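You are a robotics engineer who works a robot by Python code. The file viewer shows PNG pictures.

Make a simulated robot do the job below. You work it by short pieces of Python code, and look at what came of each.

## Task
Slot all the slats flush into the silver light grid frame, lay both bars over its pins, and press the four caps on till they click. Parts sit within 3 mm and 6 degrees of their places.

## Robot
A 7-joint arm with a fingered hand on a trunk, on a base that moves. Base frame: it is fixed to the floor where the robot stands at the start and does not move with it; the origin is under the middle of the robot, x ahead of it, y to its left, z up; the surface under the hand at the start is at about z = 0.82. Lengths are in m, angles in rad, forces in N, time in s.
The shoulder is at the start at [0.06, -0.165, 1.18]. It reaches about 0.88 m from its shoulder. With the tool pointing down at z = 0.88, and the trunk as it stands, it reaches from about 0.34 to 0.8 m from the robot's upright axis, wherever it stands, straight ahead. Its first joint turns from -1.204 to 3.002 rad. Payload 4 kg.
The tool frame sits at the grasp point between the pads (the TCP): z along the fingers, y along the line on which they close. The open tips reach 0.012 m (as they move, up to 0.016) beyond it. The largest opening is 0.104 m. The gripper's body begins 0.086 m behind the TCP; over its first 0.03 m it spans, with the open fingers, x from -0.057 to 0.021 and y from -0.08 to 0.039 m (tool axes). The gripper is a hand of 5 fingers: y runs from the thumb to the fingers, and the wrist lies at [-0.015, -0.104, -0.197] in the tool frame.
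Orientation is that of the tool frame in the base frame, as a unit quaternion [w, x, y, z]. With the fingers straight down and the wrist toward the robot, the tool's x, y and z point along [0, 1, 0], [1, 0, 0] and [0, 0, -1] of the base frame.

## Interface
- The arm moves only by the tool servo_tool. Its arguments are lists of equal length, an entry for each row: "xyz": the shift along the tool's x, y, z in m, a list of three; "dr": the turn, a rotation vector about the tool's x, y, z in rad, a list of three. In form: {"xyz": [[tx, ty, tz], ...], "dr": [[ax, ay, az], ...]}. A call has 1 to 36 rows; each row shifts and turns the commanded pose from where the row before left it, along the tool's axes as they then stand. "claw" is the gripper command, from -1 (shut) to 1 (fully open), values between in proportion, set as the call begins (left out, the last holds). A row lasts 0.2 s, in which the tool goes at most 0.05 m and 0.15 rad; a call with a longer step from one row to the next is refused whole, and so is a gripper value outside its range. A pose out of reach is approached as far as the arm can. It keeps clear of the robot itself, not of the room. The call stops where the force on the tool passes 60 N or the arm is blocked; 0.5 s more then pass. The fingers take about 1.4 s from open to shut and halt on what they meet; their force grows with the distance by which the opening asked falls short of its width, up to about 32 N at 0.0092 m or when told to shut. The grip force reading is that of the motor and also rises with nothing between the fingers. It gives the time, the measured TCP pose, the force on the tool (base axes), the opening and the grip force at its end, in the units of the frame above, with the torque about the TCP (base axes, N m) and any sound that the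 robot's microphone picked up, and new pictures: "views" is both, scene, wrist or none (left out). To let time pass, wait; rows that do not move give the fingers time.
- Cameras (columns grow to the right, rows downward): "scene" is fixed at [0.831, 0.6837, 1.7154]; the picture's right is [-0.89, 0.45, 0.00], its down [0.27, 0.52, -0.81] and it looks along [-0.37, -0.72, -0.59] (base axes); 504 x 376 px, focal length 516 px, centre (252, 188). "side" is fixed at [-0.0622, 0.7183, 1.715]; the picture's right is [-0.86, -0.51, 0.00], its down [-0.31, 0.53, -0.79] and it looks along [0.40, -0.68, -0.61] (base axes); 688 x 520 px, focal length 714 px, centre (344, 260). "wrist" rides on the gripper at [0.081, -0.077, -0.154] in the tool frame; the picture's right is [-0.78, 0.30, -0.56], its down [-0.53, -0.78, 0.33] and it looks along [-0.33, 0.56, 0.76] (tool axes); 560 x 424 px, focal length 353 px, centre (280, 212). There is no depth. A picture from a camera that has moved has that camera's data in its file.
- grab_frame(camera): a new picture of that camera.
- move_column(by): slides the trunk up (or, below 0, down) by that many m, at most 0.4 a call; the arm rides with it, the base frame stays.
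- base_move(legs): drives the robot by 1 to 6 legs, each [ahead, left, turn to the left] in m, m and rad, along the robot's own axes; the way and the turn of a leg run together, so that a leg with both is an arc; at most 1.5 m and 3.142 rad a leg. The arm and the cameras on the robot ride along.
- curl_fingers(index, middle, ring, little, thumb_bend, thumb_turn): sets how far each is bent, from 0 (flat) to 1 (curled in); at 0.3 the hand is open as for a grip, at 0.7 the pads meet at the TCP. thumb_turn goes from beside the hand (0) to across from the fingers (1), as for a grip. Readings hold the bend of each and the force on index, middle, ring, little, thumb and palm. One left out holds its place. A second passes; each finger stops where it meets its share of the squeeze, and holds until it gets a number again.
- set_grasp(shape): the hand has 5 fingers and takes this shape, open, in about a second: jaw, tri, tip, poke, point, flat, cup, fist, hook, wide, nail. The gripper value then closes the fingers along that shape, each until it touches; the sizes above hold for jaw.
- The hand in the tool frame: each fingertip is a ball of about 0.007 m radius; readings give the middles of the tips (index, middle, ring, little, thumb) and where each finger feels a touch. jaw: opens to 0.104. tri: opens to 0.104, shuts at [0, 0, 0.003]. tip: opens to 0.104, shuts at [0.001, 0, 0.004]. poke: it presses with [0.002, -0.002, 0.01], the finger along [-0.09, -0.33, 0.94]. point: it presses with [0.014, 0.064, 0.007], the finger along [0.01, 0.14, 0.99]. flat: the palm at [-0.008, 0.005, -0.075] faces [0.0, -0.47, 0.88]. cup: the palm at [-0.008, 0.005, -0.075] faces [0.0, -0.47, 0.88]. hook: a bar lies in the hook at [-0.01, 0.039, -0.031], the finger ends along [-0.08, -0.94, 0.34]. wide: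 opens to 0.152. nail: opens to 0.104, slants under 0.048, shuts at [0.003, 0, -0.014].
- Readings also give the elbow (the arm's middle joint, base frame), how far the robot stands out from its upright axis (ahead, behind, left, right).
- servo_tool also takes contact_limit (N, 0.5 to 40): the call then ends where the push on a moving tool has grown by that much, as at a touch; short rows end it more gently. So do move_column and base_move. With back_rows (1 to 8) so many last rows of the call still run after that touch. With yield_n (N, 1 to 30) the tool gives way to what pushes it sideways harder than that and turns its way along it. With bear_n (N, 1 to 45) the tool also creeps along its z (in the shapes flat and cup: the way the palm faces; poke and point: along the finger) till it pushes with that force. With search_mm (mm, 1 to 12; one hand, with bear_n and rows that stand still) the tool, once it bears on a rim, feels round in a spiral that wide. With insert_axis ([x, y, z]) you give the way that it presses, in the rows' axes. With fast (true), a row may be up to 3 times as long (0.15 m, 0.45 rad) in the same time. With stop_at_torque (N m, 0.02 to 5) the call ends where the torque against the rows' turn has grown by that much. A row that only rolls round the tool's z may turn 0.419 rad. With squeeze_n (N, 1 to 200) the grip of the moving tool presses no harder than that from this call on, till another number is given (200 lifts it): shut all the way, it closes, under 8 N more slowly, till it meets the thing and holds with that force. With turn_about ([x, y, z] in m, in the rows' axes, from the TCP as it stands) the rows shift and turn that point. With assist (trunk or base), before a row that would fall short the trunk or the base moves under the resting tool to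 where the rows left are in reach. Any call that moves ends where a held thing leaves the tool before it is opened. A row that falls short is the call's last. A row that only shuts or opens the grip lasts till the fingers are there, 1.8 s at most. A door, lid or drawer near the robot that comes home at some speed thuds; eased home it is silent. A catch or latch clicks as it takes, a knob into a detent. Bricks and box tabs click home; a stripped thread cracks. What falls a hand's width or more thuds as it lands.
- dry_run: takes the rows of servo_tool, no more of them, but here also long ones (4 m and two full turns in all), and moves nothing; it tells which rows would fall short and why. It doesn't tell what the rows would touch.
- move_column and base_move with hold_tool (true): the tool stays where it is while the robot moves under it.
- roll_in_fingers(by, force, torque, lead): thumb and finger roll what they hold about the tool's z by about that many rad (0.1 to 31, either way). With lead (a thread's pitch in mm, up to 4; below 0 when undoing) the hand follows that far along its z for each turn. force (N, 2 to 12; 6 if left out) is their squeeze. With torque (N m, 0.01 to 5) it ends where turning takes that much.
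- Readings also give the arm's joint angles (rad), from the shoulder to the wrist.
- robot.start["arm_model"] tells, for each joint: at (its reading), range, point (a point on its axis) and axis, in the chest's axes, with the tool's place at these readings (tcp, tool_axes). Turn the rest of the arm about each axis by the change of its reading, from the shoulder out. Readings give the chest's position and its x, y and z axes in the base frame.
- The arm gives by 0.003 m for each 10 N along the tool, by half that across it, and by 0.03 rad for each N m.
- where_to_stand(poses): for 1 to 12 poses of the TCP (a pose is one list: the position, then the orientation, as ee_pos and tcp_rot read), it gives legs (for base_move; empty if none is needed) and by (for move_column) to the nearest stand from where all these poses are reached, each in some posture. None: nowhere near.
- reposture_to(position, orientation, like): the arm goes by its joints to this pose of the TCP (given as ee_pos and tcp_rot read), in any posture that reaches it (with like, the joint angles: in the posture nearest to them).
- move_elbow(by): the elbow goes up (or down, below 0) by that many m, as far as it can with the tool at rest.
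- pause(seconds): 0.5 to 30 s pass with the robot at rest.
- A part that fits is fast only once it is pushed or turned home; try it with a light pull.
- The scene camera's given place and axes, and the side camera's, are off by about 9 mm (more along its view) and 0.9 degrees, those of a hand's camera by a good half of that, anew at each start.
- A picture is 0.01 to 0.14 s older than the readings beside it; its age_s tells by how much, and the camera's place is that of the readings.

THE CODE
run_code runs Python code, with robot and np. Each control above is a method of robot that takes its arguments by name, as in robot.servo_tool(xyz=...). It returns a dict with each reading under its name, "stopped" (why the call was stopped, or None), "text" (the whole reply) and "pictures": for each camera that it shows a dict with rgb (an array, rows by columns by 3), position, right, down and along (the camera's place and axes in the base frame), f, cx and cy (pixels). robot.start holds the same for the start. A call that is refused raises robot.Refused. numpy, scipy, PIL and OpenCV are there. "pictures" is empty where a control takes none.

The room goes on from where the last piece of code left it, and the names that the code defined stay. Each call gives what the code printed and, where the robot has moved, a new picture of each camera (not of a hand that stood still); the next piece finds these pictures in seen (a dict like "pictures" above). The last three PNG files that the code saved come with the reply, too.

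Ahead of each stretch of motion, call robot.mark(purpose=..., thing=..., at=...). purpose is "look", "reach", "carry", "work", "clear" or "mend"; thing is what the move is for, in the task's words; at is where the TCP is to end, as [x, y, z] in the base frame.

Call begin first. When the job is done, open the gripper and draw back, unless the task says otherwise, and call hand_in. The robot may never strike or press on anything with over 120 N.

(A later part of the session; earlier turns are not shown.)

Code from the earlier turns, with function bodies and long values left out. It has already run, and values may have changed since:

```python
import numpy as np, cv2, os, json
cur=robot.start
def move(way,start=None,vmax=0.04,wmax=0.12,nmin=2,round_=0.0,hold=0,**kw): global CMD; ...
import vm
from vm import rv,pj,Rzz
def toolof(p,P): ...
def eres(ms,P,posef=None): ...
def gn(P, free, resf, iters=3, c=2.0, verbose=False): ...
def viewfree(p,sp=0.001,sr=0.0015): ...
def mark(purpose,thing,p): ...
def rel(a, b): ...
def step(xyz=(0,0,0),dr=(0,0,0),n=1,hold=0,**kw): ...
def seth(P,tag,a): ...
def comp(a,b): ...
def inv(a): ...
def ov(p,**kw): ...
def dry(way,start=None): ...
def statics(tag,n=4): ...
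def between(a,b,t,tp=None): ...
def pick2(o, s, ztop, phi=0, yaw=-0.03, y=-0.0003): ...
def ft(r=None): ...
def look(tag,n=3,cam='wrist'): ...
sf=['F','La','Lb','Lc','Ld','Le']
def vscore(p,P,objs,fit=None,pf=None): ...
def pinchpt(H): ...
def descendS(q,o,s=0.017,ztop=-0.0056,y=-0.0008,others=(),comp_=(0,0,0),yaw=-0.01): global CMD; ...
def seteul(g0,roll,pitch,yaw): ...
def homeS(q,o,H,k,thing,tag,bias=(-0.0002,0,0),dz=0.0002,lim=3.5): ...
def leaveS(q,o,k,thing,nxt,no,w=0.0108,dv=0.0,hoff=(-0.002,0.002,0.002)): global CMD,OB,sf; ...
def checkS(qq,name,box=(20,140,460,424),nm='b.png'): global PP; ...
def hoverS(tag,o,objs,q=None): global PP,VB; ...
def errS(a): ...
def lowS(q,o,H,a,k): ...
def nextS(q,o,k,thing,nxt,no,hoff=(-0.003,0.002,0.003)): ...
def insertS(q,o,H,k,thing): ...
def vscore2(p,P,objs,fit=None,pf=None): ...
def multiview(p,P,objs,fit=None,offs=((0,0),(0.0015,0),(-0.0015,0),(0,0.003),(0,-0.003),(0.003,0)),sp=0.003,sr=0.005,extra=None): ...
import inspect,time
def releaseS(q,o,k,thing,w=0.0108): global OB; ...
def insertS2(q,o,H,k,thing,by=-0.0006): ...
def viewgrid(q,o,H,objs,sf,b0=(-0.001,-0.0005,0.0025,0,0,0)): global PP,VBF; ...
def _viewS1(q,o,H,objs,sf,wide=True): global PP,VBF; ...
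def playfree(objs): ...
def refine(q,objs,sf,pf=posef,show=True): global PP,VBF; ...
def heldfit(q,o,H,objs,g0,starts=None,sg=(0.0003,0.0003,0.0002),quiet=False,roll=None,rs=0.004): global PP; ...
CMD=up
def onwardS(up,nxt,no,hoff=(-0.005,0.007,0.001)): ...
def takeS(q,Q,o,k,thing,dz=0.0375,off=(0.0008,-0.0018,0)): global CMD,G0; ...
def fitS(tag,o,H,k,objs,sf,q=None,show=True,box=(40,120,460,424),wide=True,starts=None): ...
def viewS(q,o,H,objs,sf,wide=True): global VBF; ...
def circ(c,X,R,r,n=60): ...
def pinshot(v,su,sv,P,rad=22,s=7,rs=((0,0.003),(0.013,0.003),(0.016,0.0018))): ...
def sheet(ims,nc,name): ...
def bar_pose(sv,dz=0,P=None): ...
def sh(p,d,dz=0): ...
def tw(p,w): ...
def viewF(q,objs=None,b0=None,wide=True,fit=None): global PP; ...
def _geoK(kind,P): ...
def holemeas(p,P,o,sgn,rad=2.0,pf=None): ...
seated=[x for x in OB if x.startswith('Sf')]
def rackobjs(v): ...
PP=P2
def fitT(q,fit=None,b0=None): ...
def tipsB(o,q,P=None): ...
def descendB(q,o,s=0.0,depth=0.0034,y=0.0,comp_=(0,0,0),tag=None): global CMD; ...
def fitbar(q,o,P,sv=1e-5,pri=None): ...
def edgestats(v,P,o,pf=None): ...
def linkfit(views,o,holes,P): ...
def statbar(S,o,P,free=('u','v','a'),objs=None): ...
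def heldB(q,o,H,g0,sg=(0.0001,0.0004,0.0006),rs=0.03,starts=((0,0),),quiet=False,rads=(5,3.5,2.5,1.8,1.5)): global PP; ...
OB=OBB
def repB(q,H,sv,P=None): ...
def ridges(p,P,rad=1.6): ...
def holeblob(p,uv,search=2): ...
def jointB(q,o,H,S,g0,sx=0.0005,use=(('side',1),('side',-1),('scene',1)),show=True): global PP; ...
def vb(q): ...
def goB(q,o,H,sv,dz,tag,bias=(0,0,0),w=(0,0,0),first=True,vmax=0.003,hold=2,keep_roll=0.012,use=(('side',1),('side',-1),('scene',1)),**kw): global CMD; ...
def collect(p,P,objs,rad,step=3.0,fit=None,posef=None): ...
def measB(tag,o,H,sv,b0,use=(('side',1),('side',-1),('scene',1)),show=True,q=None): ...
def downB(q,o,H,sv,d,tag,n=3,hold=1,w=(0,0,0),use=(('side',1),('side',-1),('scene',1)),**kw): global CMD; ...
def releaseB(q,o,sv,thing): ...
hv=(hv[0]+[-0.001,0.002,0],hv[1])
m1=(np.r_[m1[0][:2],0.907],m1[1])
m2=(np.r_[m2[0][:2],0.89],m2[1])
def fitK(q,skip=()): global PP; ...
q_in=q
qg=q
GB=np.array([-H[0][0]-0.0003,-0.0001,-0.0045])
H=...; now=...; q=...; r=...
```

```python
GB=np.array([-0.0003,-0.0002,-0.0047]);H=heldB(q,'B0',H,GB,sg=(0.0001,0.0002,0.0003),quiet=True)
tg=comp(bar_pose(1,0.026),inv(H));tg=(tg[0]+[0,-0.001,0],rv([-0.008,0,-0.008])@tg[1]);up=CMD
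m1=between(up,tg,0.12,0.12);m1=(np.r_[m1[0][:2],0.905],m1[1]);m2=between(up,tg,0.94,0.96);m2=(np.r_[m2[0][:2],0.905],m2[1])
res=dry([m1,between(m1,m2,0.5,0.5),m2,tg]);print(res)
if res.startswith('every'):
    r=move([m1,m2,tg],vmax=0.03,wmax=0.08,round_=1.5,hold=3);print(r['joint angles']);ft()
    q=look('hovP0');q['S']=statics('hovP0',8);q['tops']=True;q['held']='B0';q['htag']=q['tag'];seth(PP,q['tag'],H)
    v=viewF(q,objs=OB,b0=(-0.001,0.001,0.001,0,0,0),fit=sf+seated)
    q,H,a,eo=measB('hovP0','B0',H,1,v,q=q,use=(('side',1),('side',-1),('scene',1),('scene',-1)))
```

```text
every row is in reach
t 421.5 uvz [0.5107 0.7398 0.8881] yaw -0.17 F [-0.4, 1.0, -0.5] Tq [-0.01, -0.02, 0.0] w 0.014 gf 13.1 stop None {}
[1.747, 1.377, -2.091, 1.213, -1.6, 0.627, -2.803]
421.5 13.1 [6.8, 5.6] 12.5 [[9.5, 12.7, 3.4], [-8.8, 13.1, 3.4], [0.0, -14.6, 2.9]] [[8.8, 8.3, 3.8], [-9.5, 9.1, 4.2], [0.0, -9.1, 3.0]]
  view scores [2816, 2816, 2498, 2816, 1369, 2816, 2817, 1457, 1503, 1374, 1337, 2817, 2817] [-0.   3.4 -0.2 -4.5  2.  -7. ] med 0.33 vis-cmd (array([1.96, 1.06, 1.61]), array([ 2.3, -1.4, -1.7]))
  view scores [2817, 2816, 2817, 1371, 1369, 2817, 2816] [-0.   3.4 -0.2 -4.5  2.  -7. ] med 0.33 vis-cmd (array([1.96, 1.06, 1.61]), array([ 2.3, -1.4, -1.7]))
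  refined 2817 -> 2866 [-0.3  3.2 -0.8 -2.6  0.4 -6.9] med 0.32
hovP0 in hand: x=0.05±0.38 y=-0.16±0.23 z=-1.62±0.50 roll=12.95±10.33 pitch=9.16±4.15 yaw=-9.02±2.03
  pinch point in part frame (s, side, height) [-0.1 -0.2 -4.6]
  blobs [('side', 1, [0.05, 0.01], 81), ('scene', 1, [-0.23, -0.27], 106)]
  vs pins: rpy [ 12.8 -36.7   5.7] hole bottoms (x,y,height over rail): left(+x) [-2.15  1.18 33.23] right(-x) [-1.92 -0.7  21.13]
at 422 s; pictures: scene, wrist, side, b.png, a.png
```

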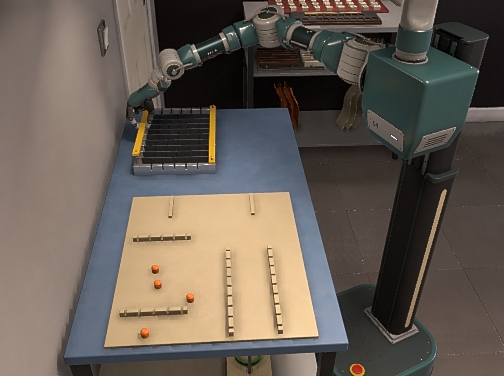

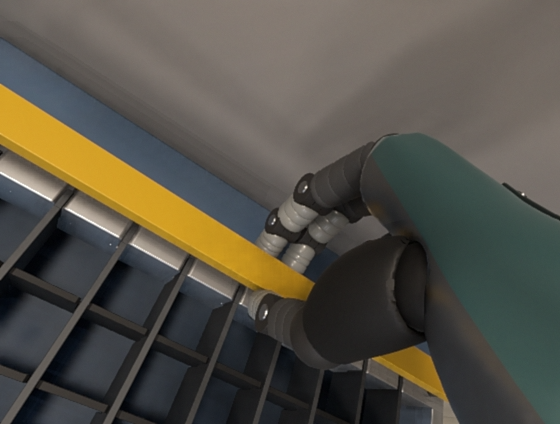

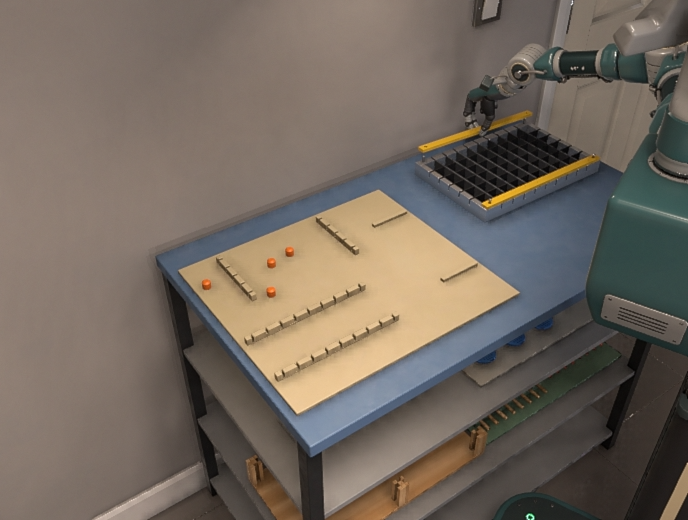

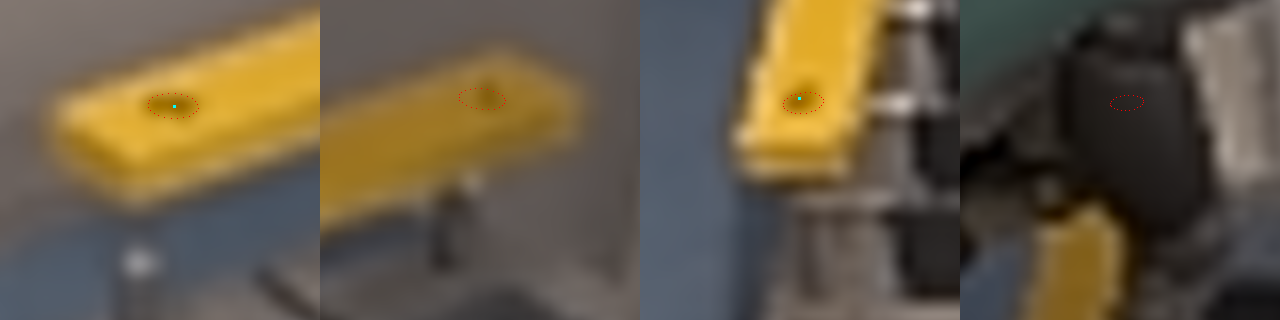

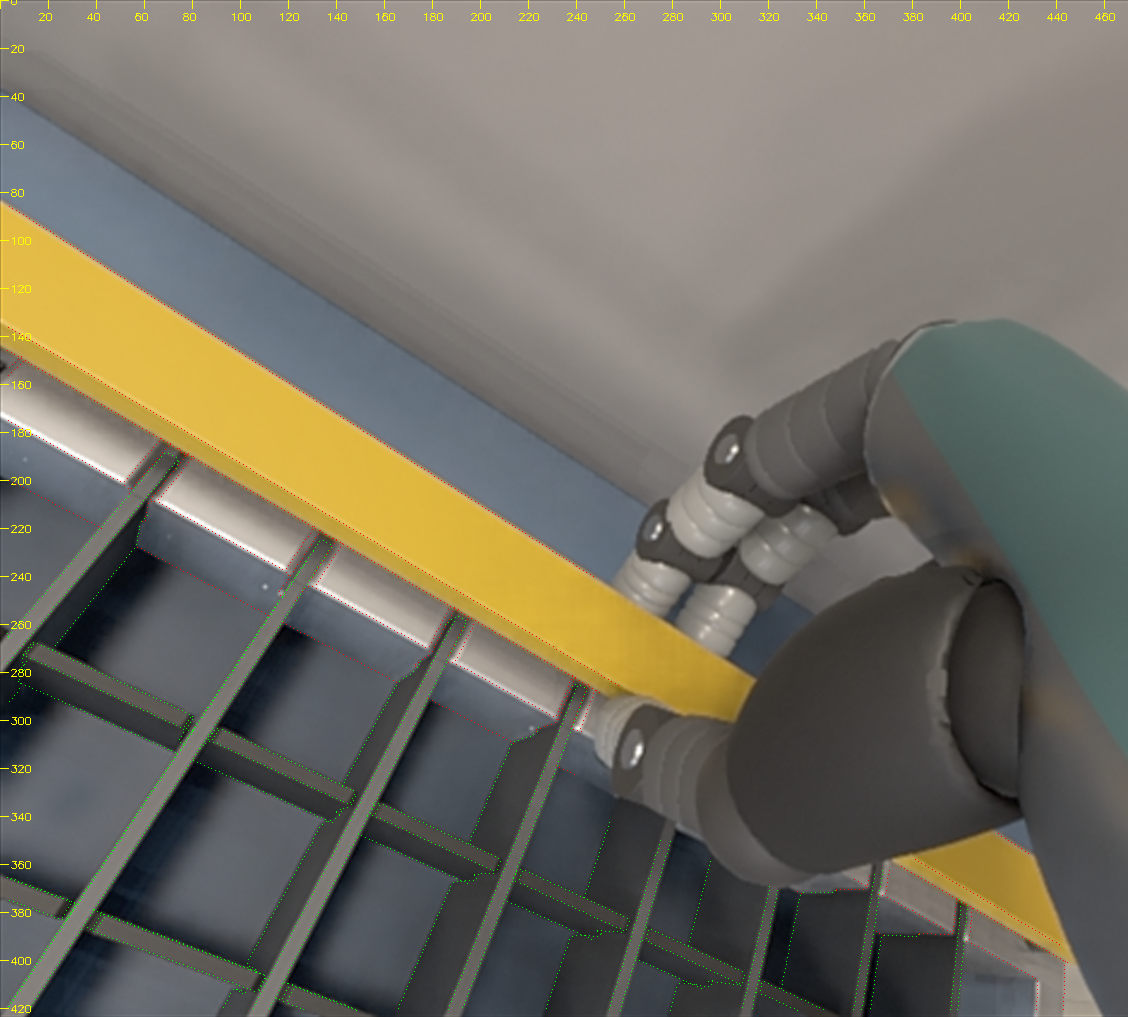

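```python
srcJ=inspect.getsource(jointB).replace("if con>35","if con>12").replace("/((0.15,0.15) if c=='side' else (0.2,0.35)) for c,sg,uv,_ in bl]","/((0.15,0.15) if c=='side' else (0.2,0.35))/max(1,50/cn) for c,sg,uv,cn in bl]")
exec(srcJ)
H=jointB(q,'B0',H,q['S'],GB,show=False);a,eo=repB(q,H,1)
q,H,a,eo=goB(q,'B0',H,1,0.0212,'lowP0',bias=(-0.0003,0,0),first=False,keep_roll=0.016)
```

```text
hovP0 in hand: x=-0.11±0.35 y=-0.27±0.18 z=-1.83±0.38 roll=12.63±10.31 pitch=6.79±2.83 yaw=-7.79±1.51
  pinch point in part frame (s, side, height) [ 0.1 -0.3 -4.8]
  blobs [('side', 1, [0.03, -0.02], 81), ('side', -1, [0.39, 0.07], 21), ('scene', 1, [-0.21, -0.3], 106)]
  vs pins: rpy [ 12.5 -34.4   4.5] hole bottoms (x,y,height over rail): left(+x) [-2.32  1.08 33.05] right(-x) [-2.13 -0.4  21.72]
t 423.0 uvz [0.5084 0.7401 0.8803] yaw -0.80 F [-0.6, -0.8, -0.5] Tq [0.0, -0.03, 0.0] w 0.014 gf 13.0 stop None {}
423.0 13.0 [6.9, 5.5] 12.4 [[9.5, 12.7, 3.4], [-8.8, 13.1, 3.4], [0.0, -14.6, 2.9]] [[8.9, 9.7, 5.1], [-8.8, 8.9, 4.7], [0.2, -9.9, 3.3]]
  F uvz [ 1.  -0.2 -0.5]
  view scores [2531, 2531, 2531, 1171, 2531, 2531, 2531] [-0.5  1.2  2.6  0.1  2.5 -0.3] med 0.35 vis-cmd (array([-1.85, -0.83, -1.14]), array([-5.7, -1.1,  1.6]))
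  refined 2531 -> 2570 [-1.   1.6  2.5 -1.6  0.5 -0.9] med 0.35
lowP0 in hand: x=0.10±0.33 y=-0.26±0.16 z=-1.82±0.33 roll=13.11±10.24 pitch=9.64±2.24 yaw=-10.02±1.27
  pinch point in part frame (s, side, height) [-0.2 -0.3 -4.8]
  blobs [('side', 1, [-0.02, -0.05], 110), ('side', -1, [0.03, -0.05], 33), ('scene', 1, [-0.24, -0.42], 138)]
  vs pins: rpy [20.4  0.2  3.3] hole bottoms (x,y,height over rail): left(+x) [ 1.95  1.33 19.95] right(-x) [ 1.96  0.25 20.02]
  asked (array([-2.11,  0.37, -6.19]), array([ -0.2, -34.4,  -4.5])) got (array([-4.15, -0.37, -7.4 ]), array([ -7.6, -37.4,  -3.4]))
at 423 s; pictures: scene, wrist, side, b.png, a.png
```

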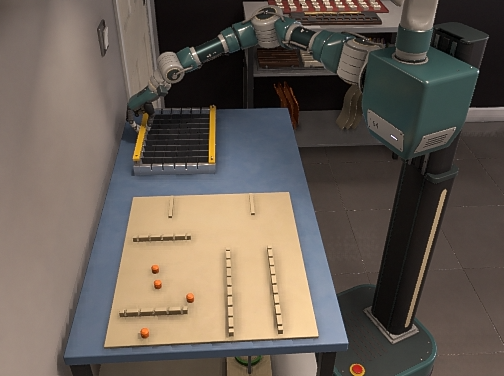

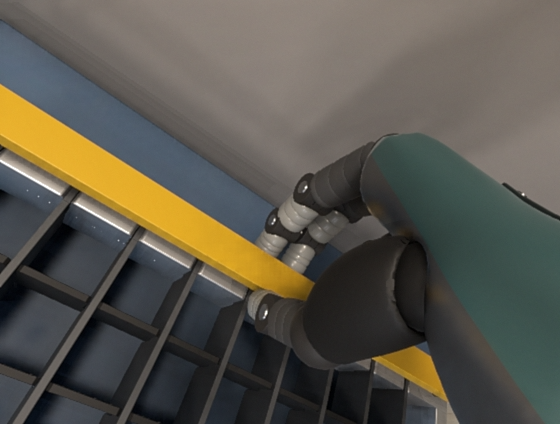

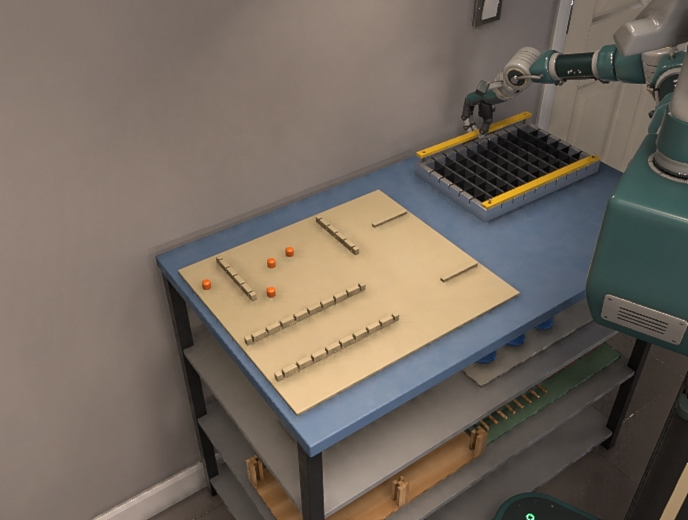

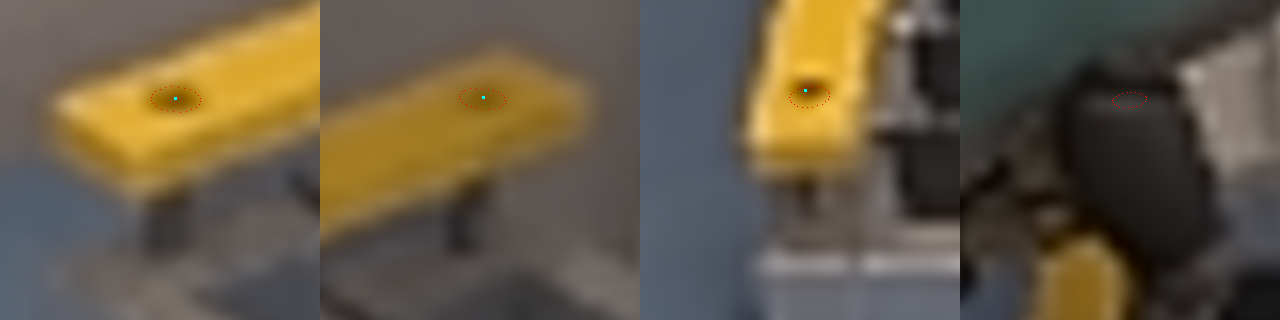

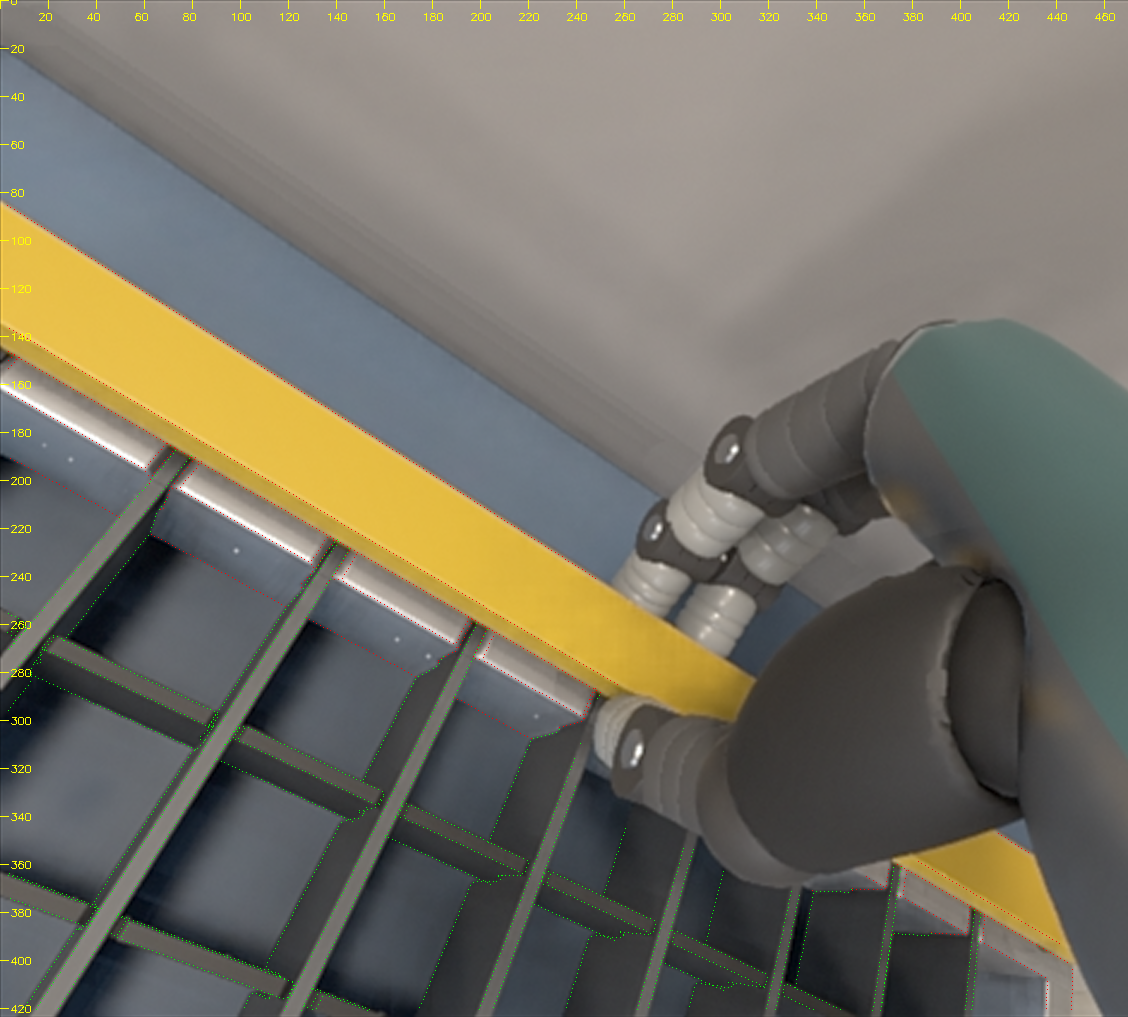

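```python
q,H,a,eo=downB(q,'B0',H,1,(-0.0013,-0.0005,-0.0012),'lowP0b',n=1,hold=2,w=(0,0,-0.002))
```

```text
t 423.7 uvz [0.5093 0.7415 0.8796] yaw -0.74 F [-0.2, -0.7, -0.6] Tq [-0.02, 0.01, 0.0] w 0.014 gf 12.6 stop None {}
423.7 12.6 [6.9, 5.5] 12.4 [[9.5, 12.7, 3.4], [-8.8, 13.1, 3.4], [0.0, -14.6, 2.9]] [[9.5, 8.6, 3.9], [-9.0, 8.9, 3.7], [0.5, -9.5, 3.2]]
  F uvz [ 0.7  0.1 -0.6]
  view scores [2504, 2504, 2504, 1151, 2504, 2504, 2504] [-0.7  1.8  0.9 -3.2 -1.1  0.8] med 0.37 vis-cmd (array([-0.42,  0.45,  0.81]), array([-0.1, -0.3,  2.5]))
  refined 2504 -> 2546 [-0.6  1.7  0.8 -2.5 -0.9  1. ] med 0.36
lowP0b in hand: x=0.03±0.34 y=-0.29±0.17 z=-1.92±0.35 roll=13.67±10.24 pitch=10.20±2.41 yaw=-10.36±1.34
  pinch point in part frame (s, side, height) [-0.1 -0.4 -4.9]
  blobs [('side', 1, [-0.0, -0.04], 90), ('side', -1, [0.0, -0.14], 29), ('scene', 1, [-0.09, -0.38], 133)]
  vs pins: rpy [20.4 -0.1  4.3] hole bottoms (x,y,height over rail): left(+x) [ 0.99  0.59 19.67] right(-x) [ 0.99 -0.82 19.63]
  asked (array([ 1.31,  0.49, -1.2 ]), array([ 0.,  0., -2.])) got (array([ 0.91,  0.93, -0.43]), array([ 0.6, -0.2,  0.7]))
at 424 s; pictures: scene, wrist, side, b.png, a.png
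```

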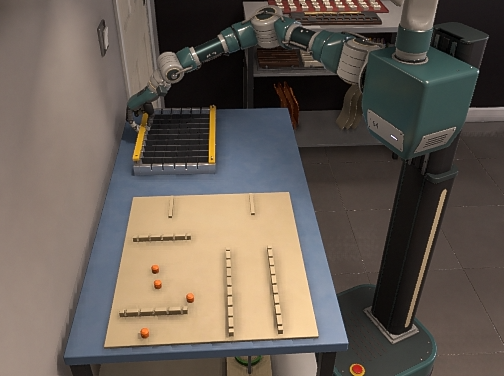

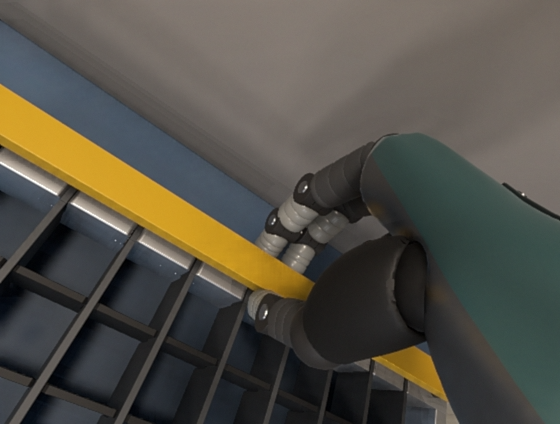

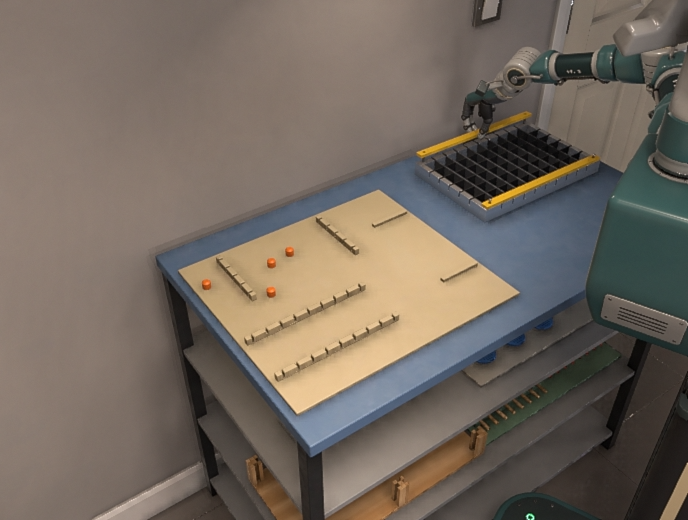

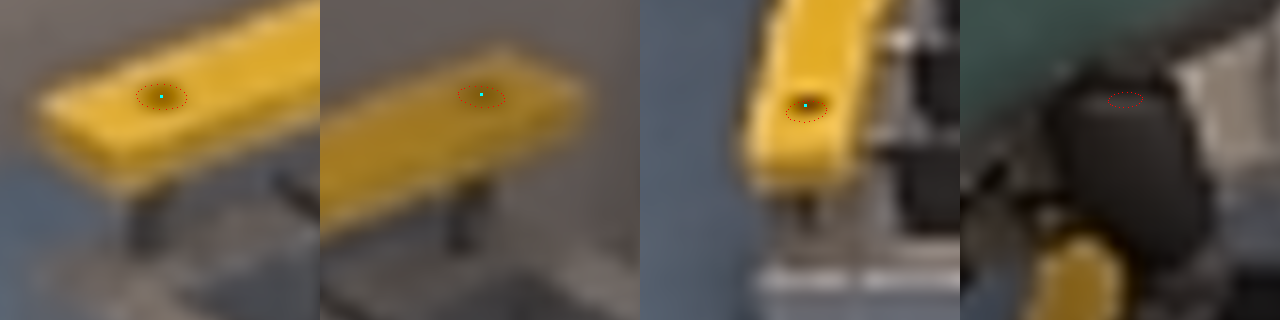

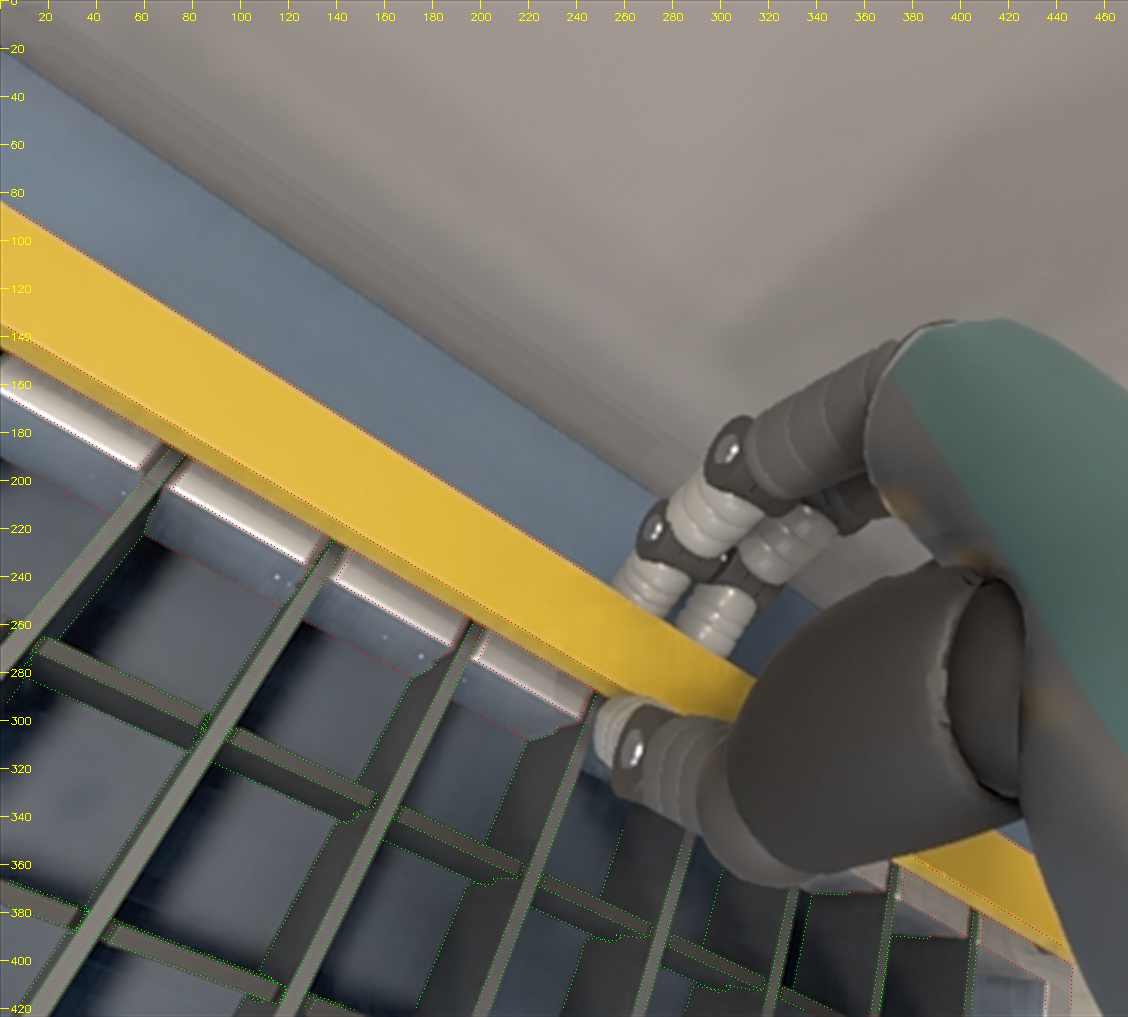

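```python
mark('work','second bar',comp(bar_pose(1),inv(H))[0])
q,H,a,eo=goB(q,'B0',H,1,0.013,'onP0',bias=(0.0003,0.0,0),first=True,vmax=0.003,hold=1,keep_roll=0.03,contact_limit=4)
```

```text
t 425.6 uvz [0.5097 0.7416 0.8738] yaw -0.74 F [0.4, -0.3, 0.9] Tq [0.03, 0.02, 0.02] w 0.014 gf 12.6 stop None {}
425.6 12.6 [6.9, 5.5] 12.5 [[9.5, 12.7, 3.4], [-8.8, 13.1, 3.4], [0.0, -14.6, 2.9]] [[8.9, 8.4, 2.5], [-9.1, 9.0, 2.6], [0.2, -9.6, 2.6]]
  F uvz [0.1 0.5 0.9]
  view scores [2361, 2361, 1174, 2361, 1074, 2361, 2361] [-0.1  2.4  1.  -3.9 -3.2 -0.4] med 0.38 vis-cmd (array([ 0.58, -0.47,  0.5 ]), array([-0.7,  0.3,  4.4]))
  refined 2361 -> 2355 [ 0.1  2.1  1.1 -2.8 -2.1 -0.2] med 0.37
onP0 in hand: x=0.39±0.32 y=-0.23±0.15 z=-1.84±0.30 roll=11.52±10.13 pitch=34.69±1.80 yaw=-14.31±1.11
  pinch point in part frame (s, side, height) [-0.6 -0.3 -4.8]
  blobs [('side', 1, [0.11, 0.05], 97), ('side', -1, [-0.34, -0.26], 47), ('scene', 1, [0.02, -0.23], 133)]
  vs pins: rpy [ 17.9 -26.    8.4] hole bottoms (x,y,height over rail): left(+x) [ 0.13  1.85 17.84] right(-x) [ 0.25 -0.93  9.29]
  asked (array([ 0.7 , -0.12, -6.65]), array([ 0. , -0.1, -4.3])) got (array([ 1.36, -0.66, -6.  ]), array([0.4, 1.3, 0.3]))
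at 426 s; pictures: scene, wrist, side, b.png, a.png
```

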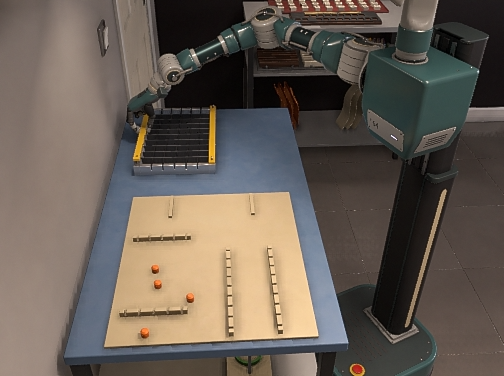

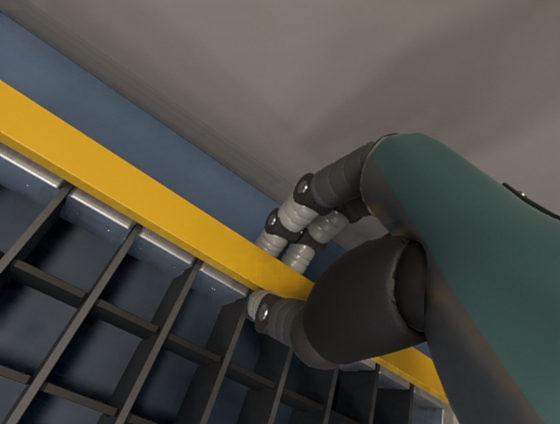

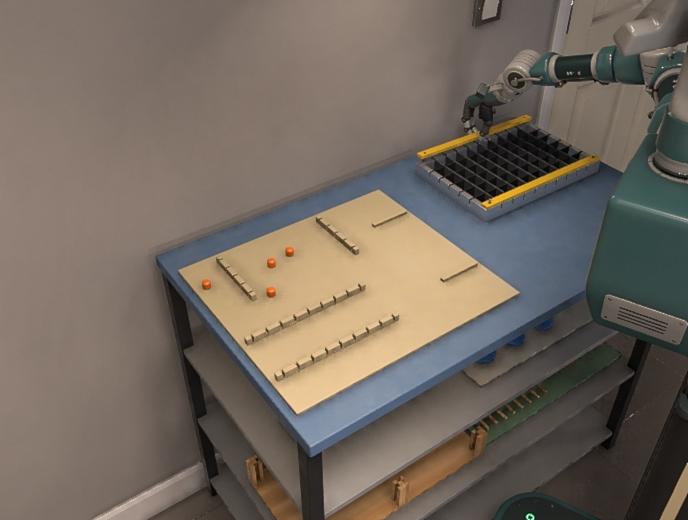

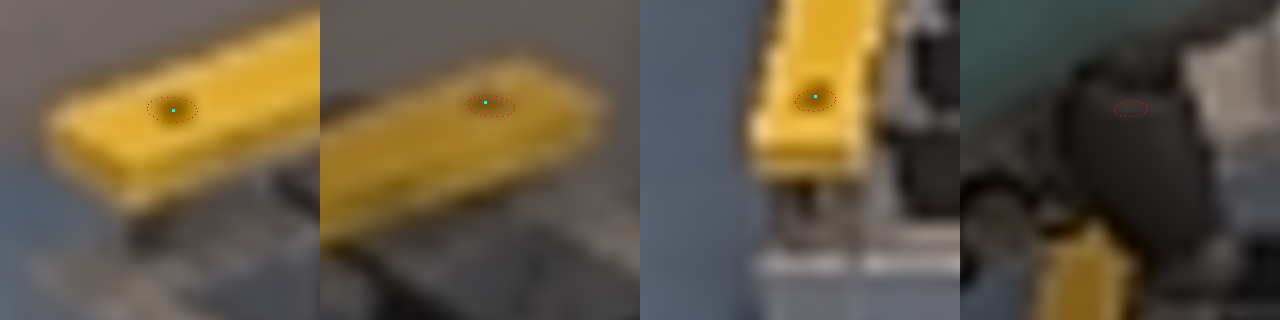

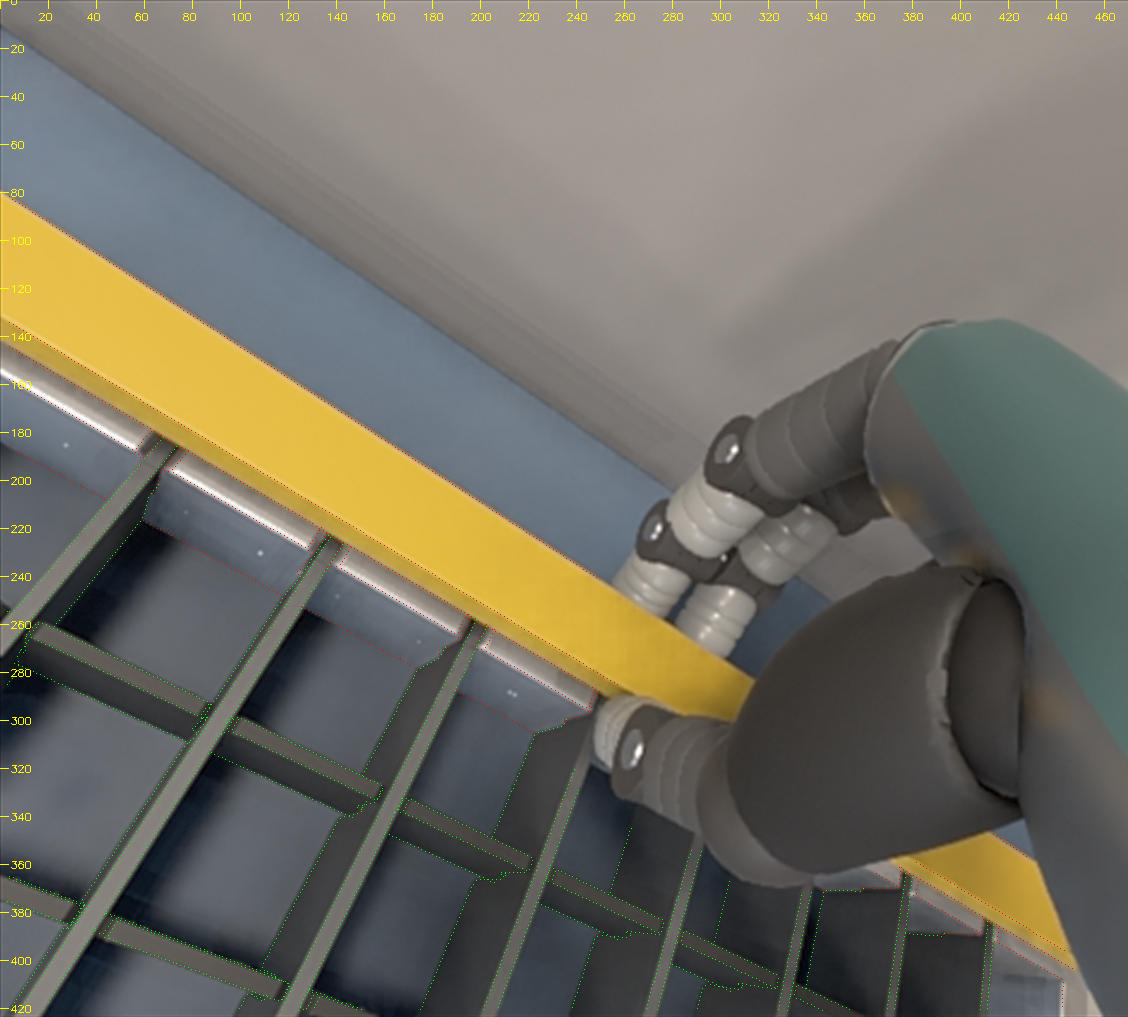

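```python
q,H,a,eo=downB(q,'B0',H,1,(0.0,-0.0005,0.0),'onP0b',n=2,hold=2,w=(0,0,-0.012))
```

```text
t 426.7 uvz [0.5105 0.7413 0.8732] yaw -1.56 F [0.3, 0.3, -0.9] Tq [-0.01, 0.0, 0.03] w 0.014 gf 13.0 stop None {}
426.7 13.0 [6.3, 5.8] 12.2 [[9.5, 12.7, 3.4], [-8.8, 13.1, 3.4], [0.0, -14.6, 2.9]] [[7.9, 10.0, 3.8], [-8.9, 8.6, 4.1], [0.0, -8.4, 3.0]]
  F uvz [-0.4  0.2 -0.9]
  view scores [2298, 1391, 2298, 2298, 1114, 2298, 2298] [-1.2  2.   2.2 -2.7  1.3  1. ] med 0.37 vis-cmd (array([-0.36,  0.32, -0.18]), array([ 6.3,  1.8, -5.2]))
  refined 2298 -> 2393 [-1.4  2.2  2.  -3.1  0.2  0.6] med 0.34
onP0b in hand: x=0.12±0.31 y=-0.39±0.15 z=-2.06±0.30 roll=10.13±10.27 pitch=13.76±1.78 yaw=-20.22±1.11
  pinch point in part frame (s, side, height) [-0.2 -0.4 -5.1]
  blobs [('side', 1, [-0.01, -0.07], 66), ('side', -1, [-0.04, -0.1], 62), ('scene', 1, [-0.13, -0.35], 128)]
  vs pins: rpy [10.6 -5.8 -3. ] hole bottoms (x,y,height over rail): left(+x) [ 0.1  -0.82 14.37] right(-x) [ 0.11  0.18 12.47]
  asked (array([0.01, 0.5 , 0.  ]), array([  0.,   0., -12.])) got (array([-0.33,  0.89, -0.36]), array([  5.9,   0.7, -17.5]))
at 427 s; pictures: scene, wrist, side, b.png, a.png
```

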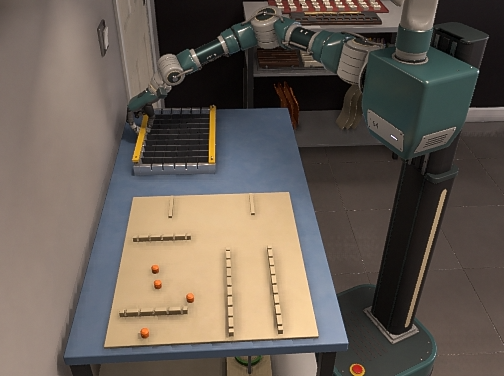

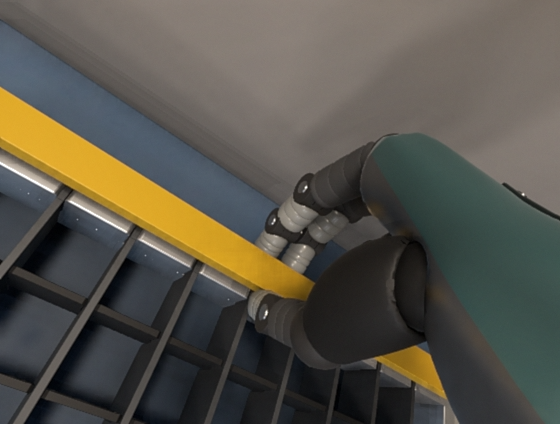

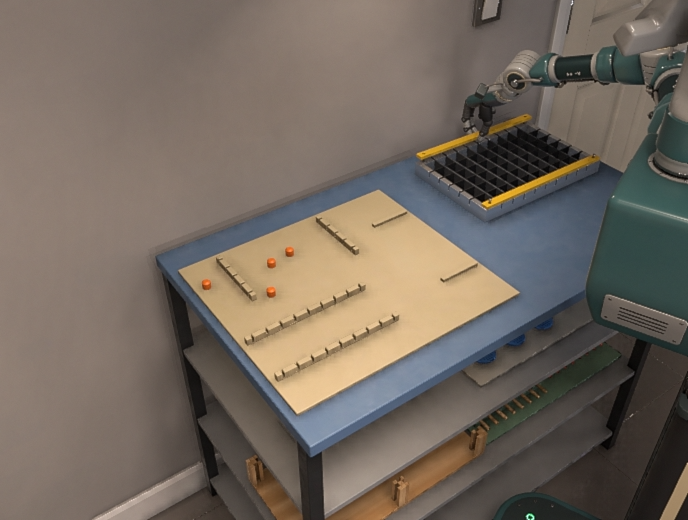

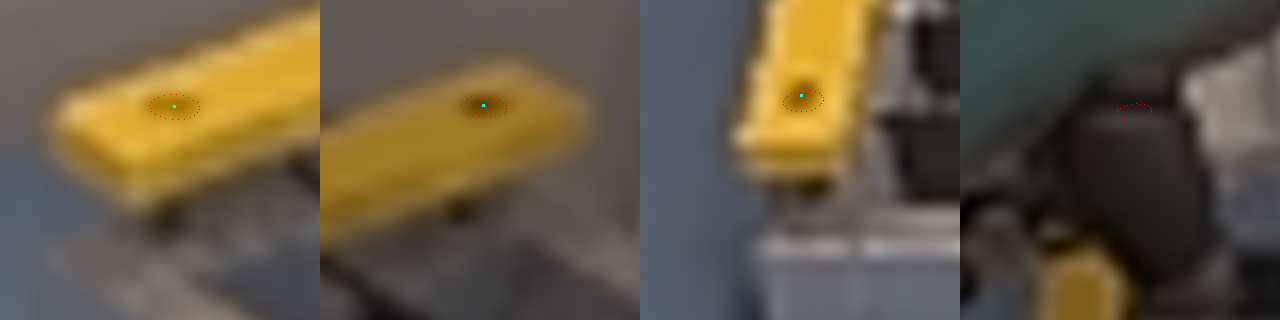

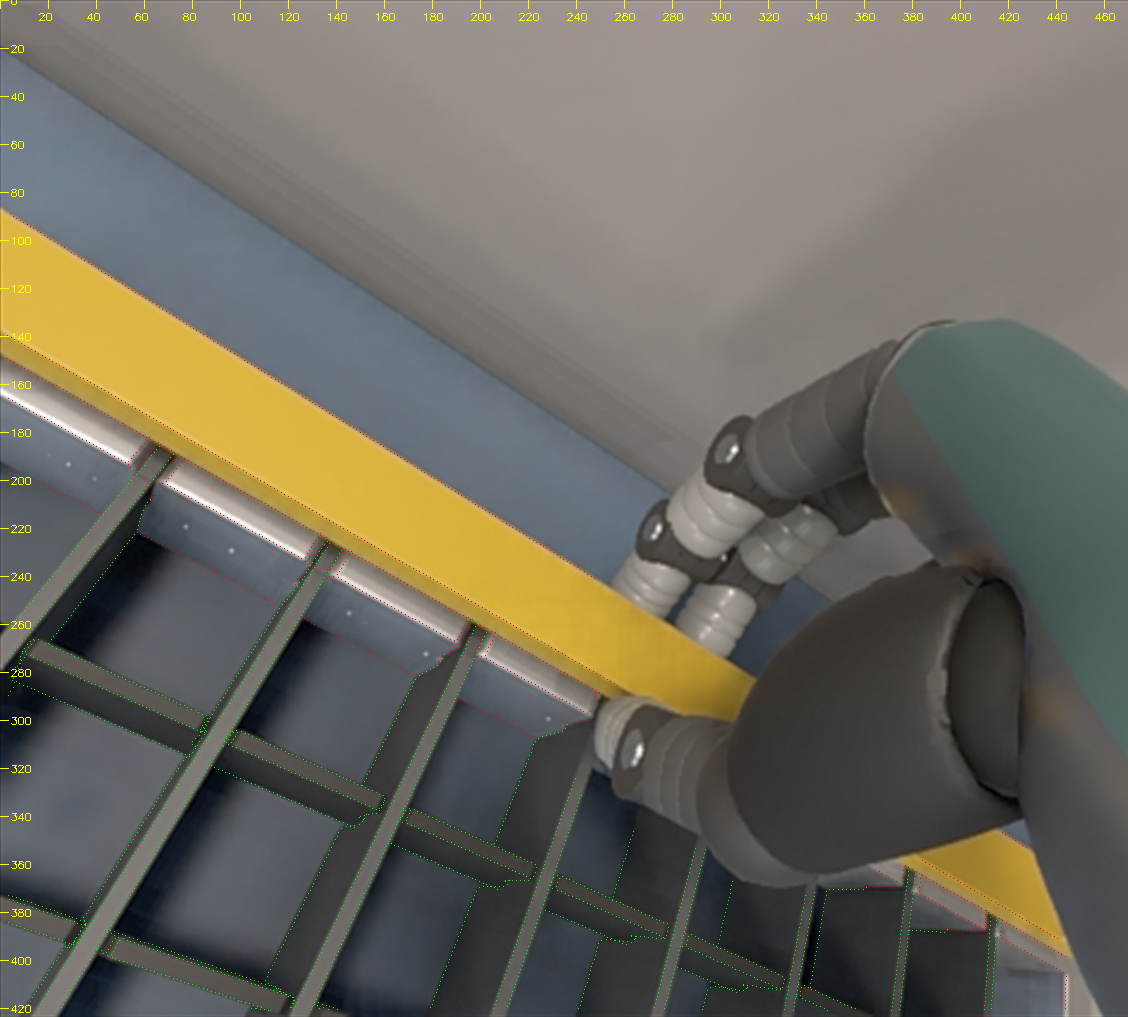

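```python
import inspect
q,H,a,eo=downB(q,'B0',H,1,(0.0002,0.0002,-0.0085),'downP0',n=3,contact_limit=4,use=())
```

```text
t 427.7 uvz [0.5084 0.7427 0.8662] yaw -1.56 F [0.3, -0.4, 0.2] Tq [-0.01, 0.0, 0.04] w 0.0134 gf 13.5 stop None {}
427.7 13.5 [6.4, 5.6] 12.3 [[7.4, 12.6, 3.5], [-8.8, 13.1, 3.4], [-0.3, -14.0, 3.0]] [[7.1, 9.2, 3.3], [-9.0, 8.6, 4.6], [-1.1, -8.6, 2.8]]
  F uvz [0.2 0.4 0.2]
  view scores [1977, 1977, 989, 857, 897, 1977, 1977] [-0.4  1.6  2.4 -2.1 -0.5  0.4] med 0.39 vis-cmd (array([-0.67,  0.37,  0.78]), array([ 0.6, -0.1,  0.1]))
  refined 1977 -> 1978 [-0.2  1.6  2.8 -2.6  1.6  1.2] med 0.39
downP0 in hand: x=0.40±0.50 y=-0.12±0.23 z=-1.64±0.52 roll=12.79±11.19 pitch=-21.78±10.73 yaw=-18.55±4.89
  pinch point in part frame (s, side, height) [-0.3 -0.2 -4.6]
  blobs []
  vs pins: rpy [13.2 27.8 -3.8] hole bottoms (x,y,height over rail): left(+x) [ 1.03 -1.31  0.89] right(-x) [ 1.16 -0.04 10.06]
  asked (array([-0.19, -0.19, -8.5 ]), array([0., 0., 0.])) got (array([-0.96,  0.11, -7.53]), array([0.1, 2. , 0.8]))
at 428 s; pictures: scene, wrist, side, b.png, a.png
```

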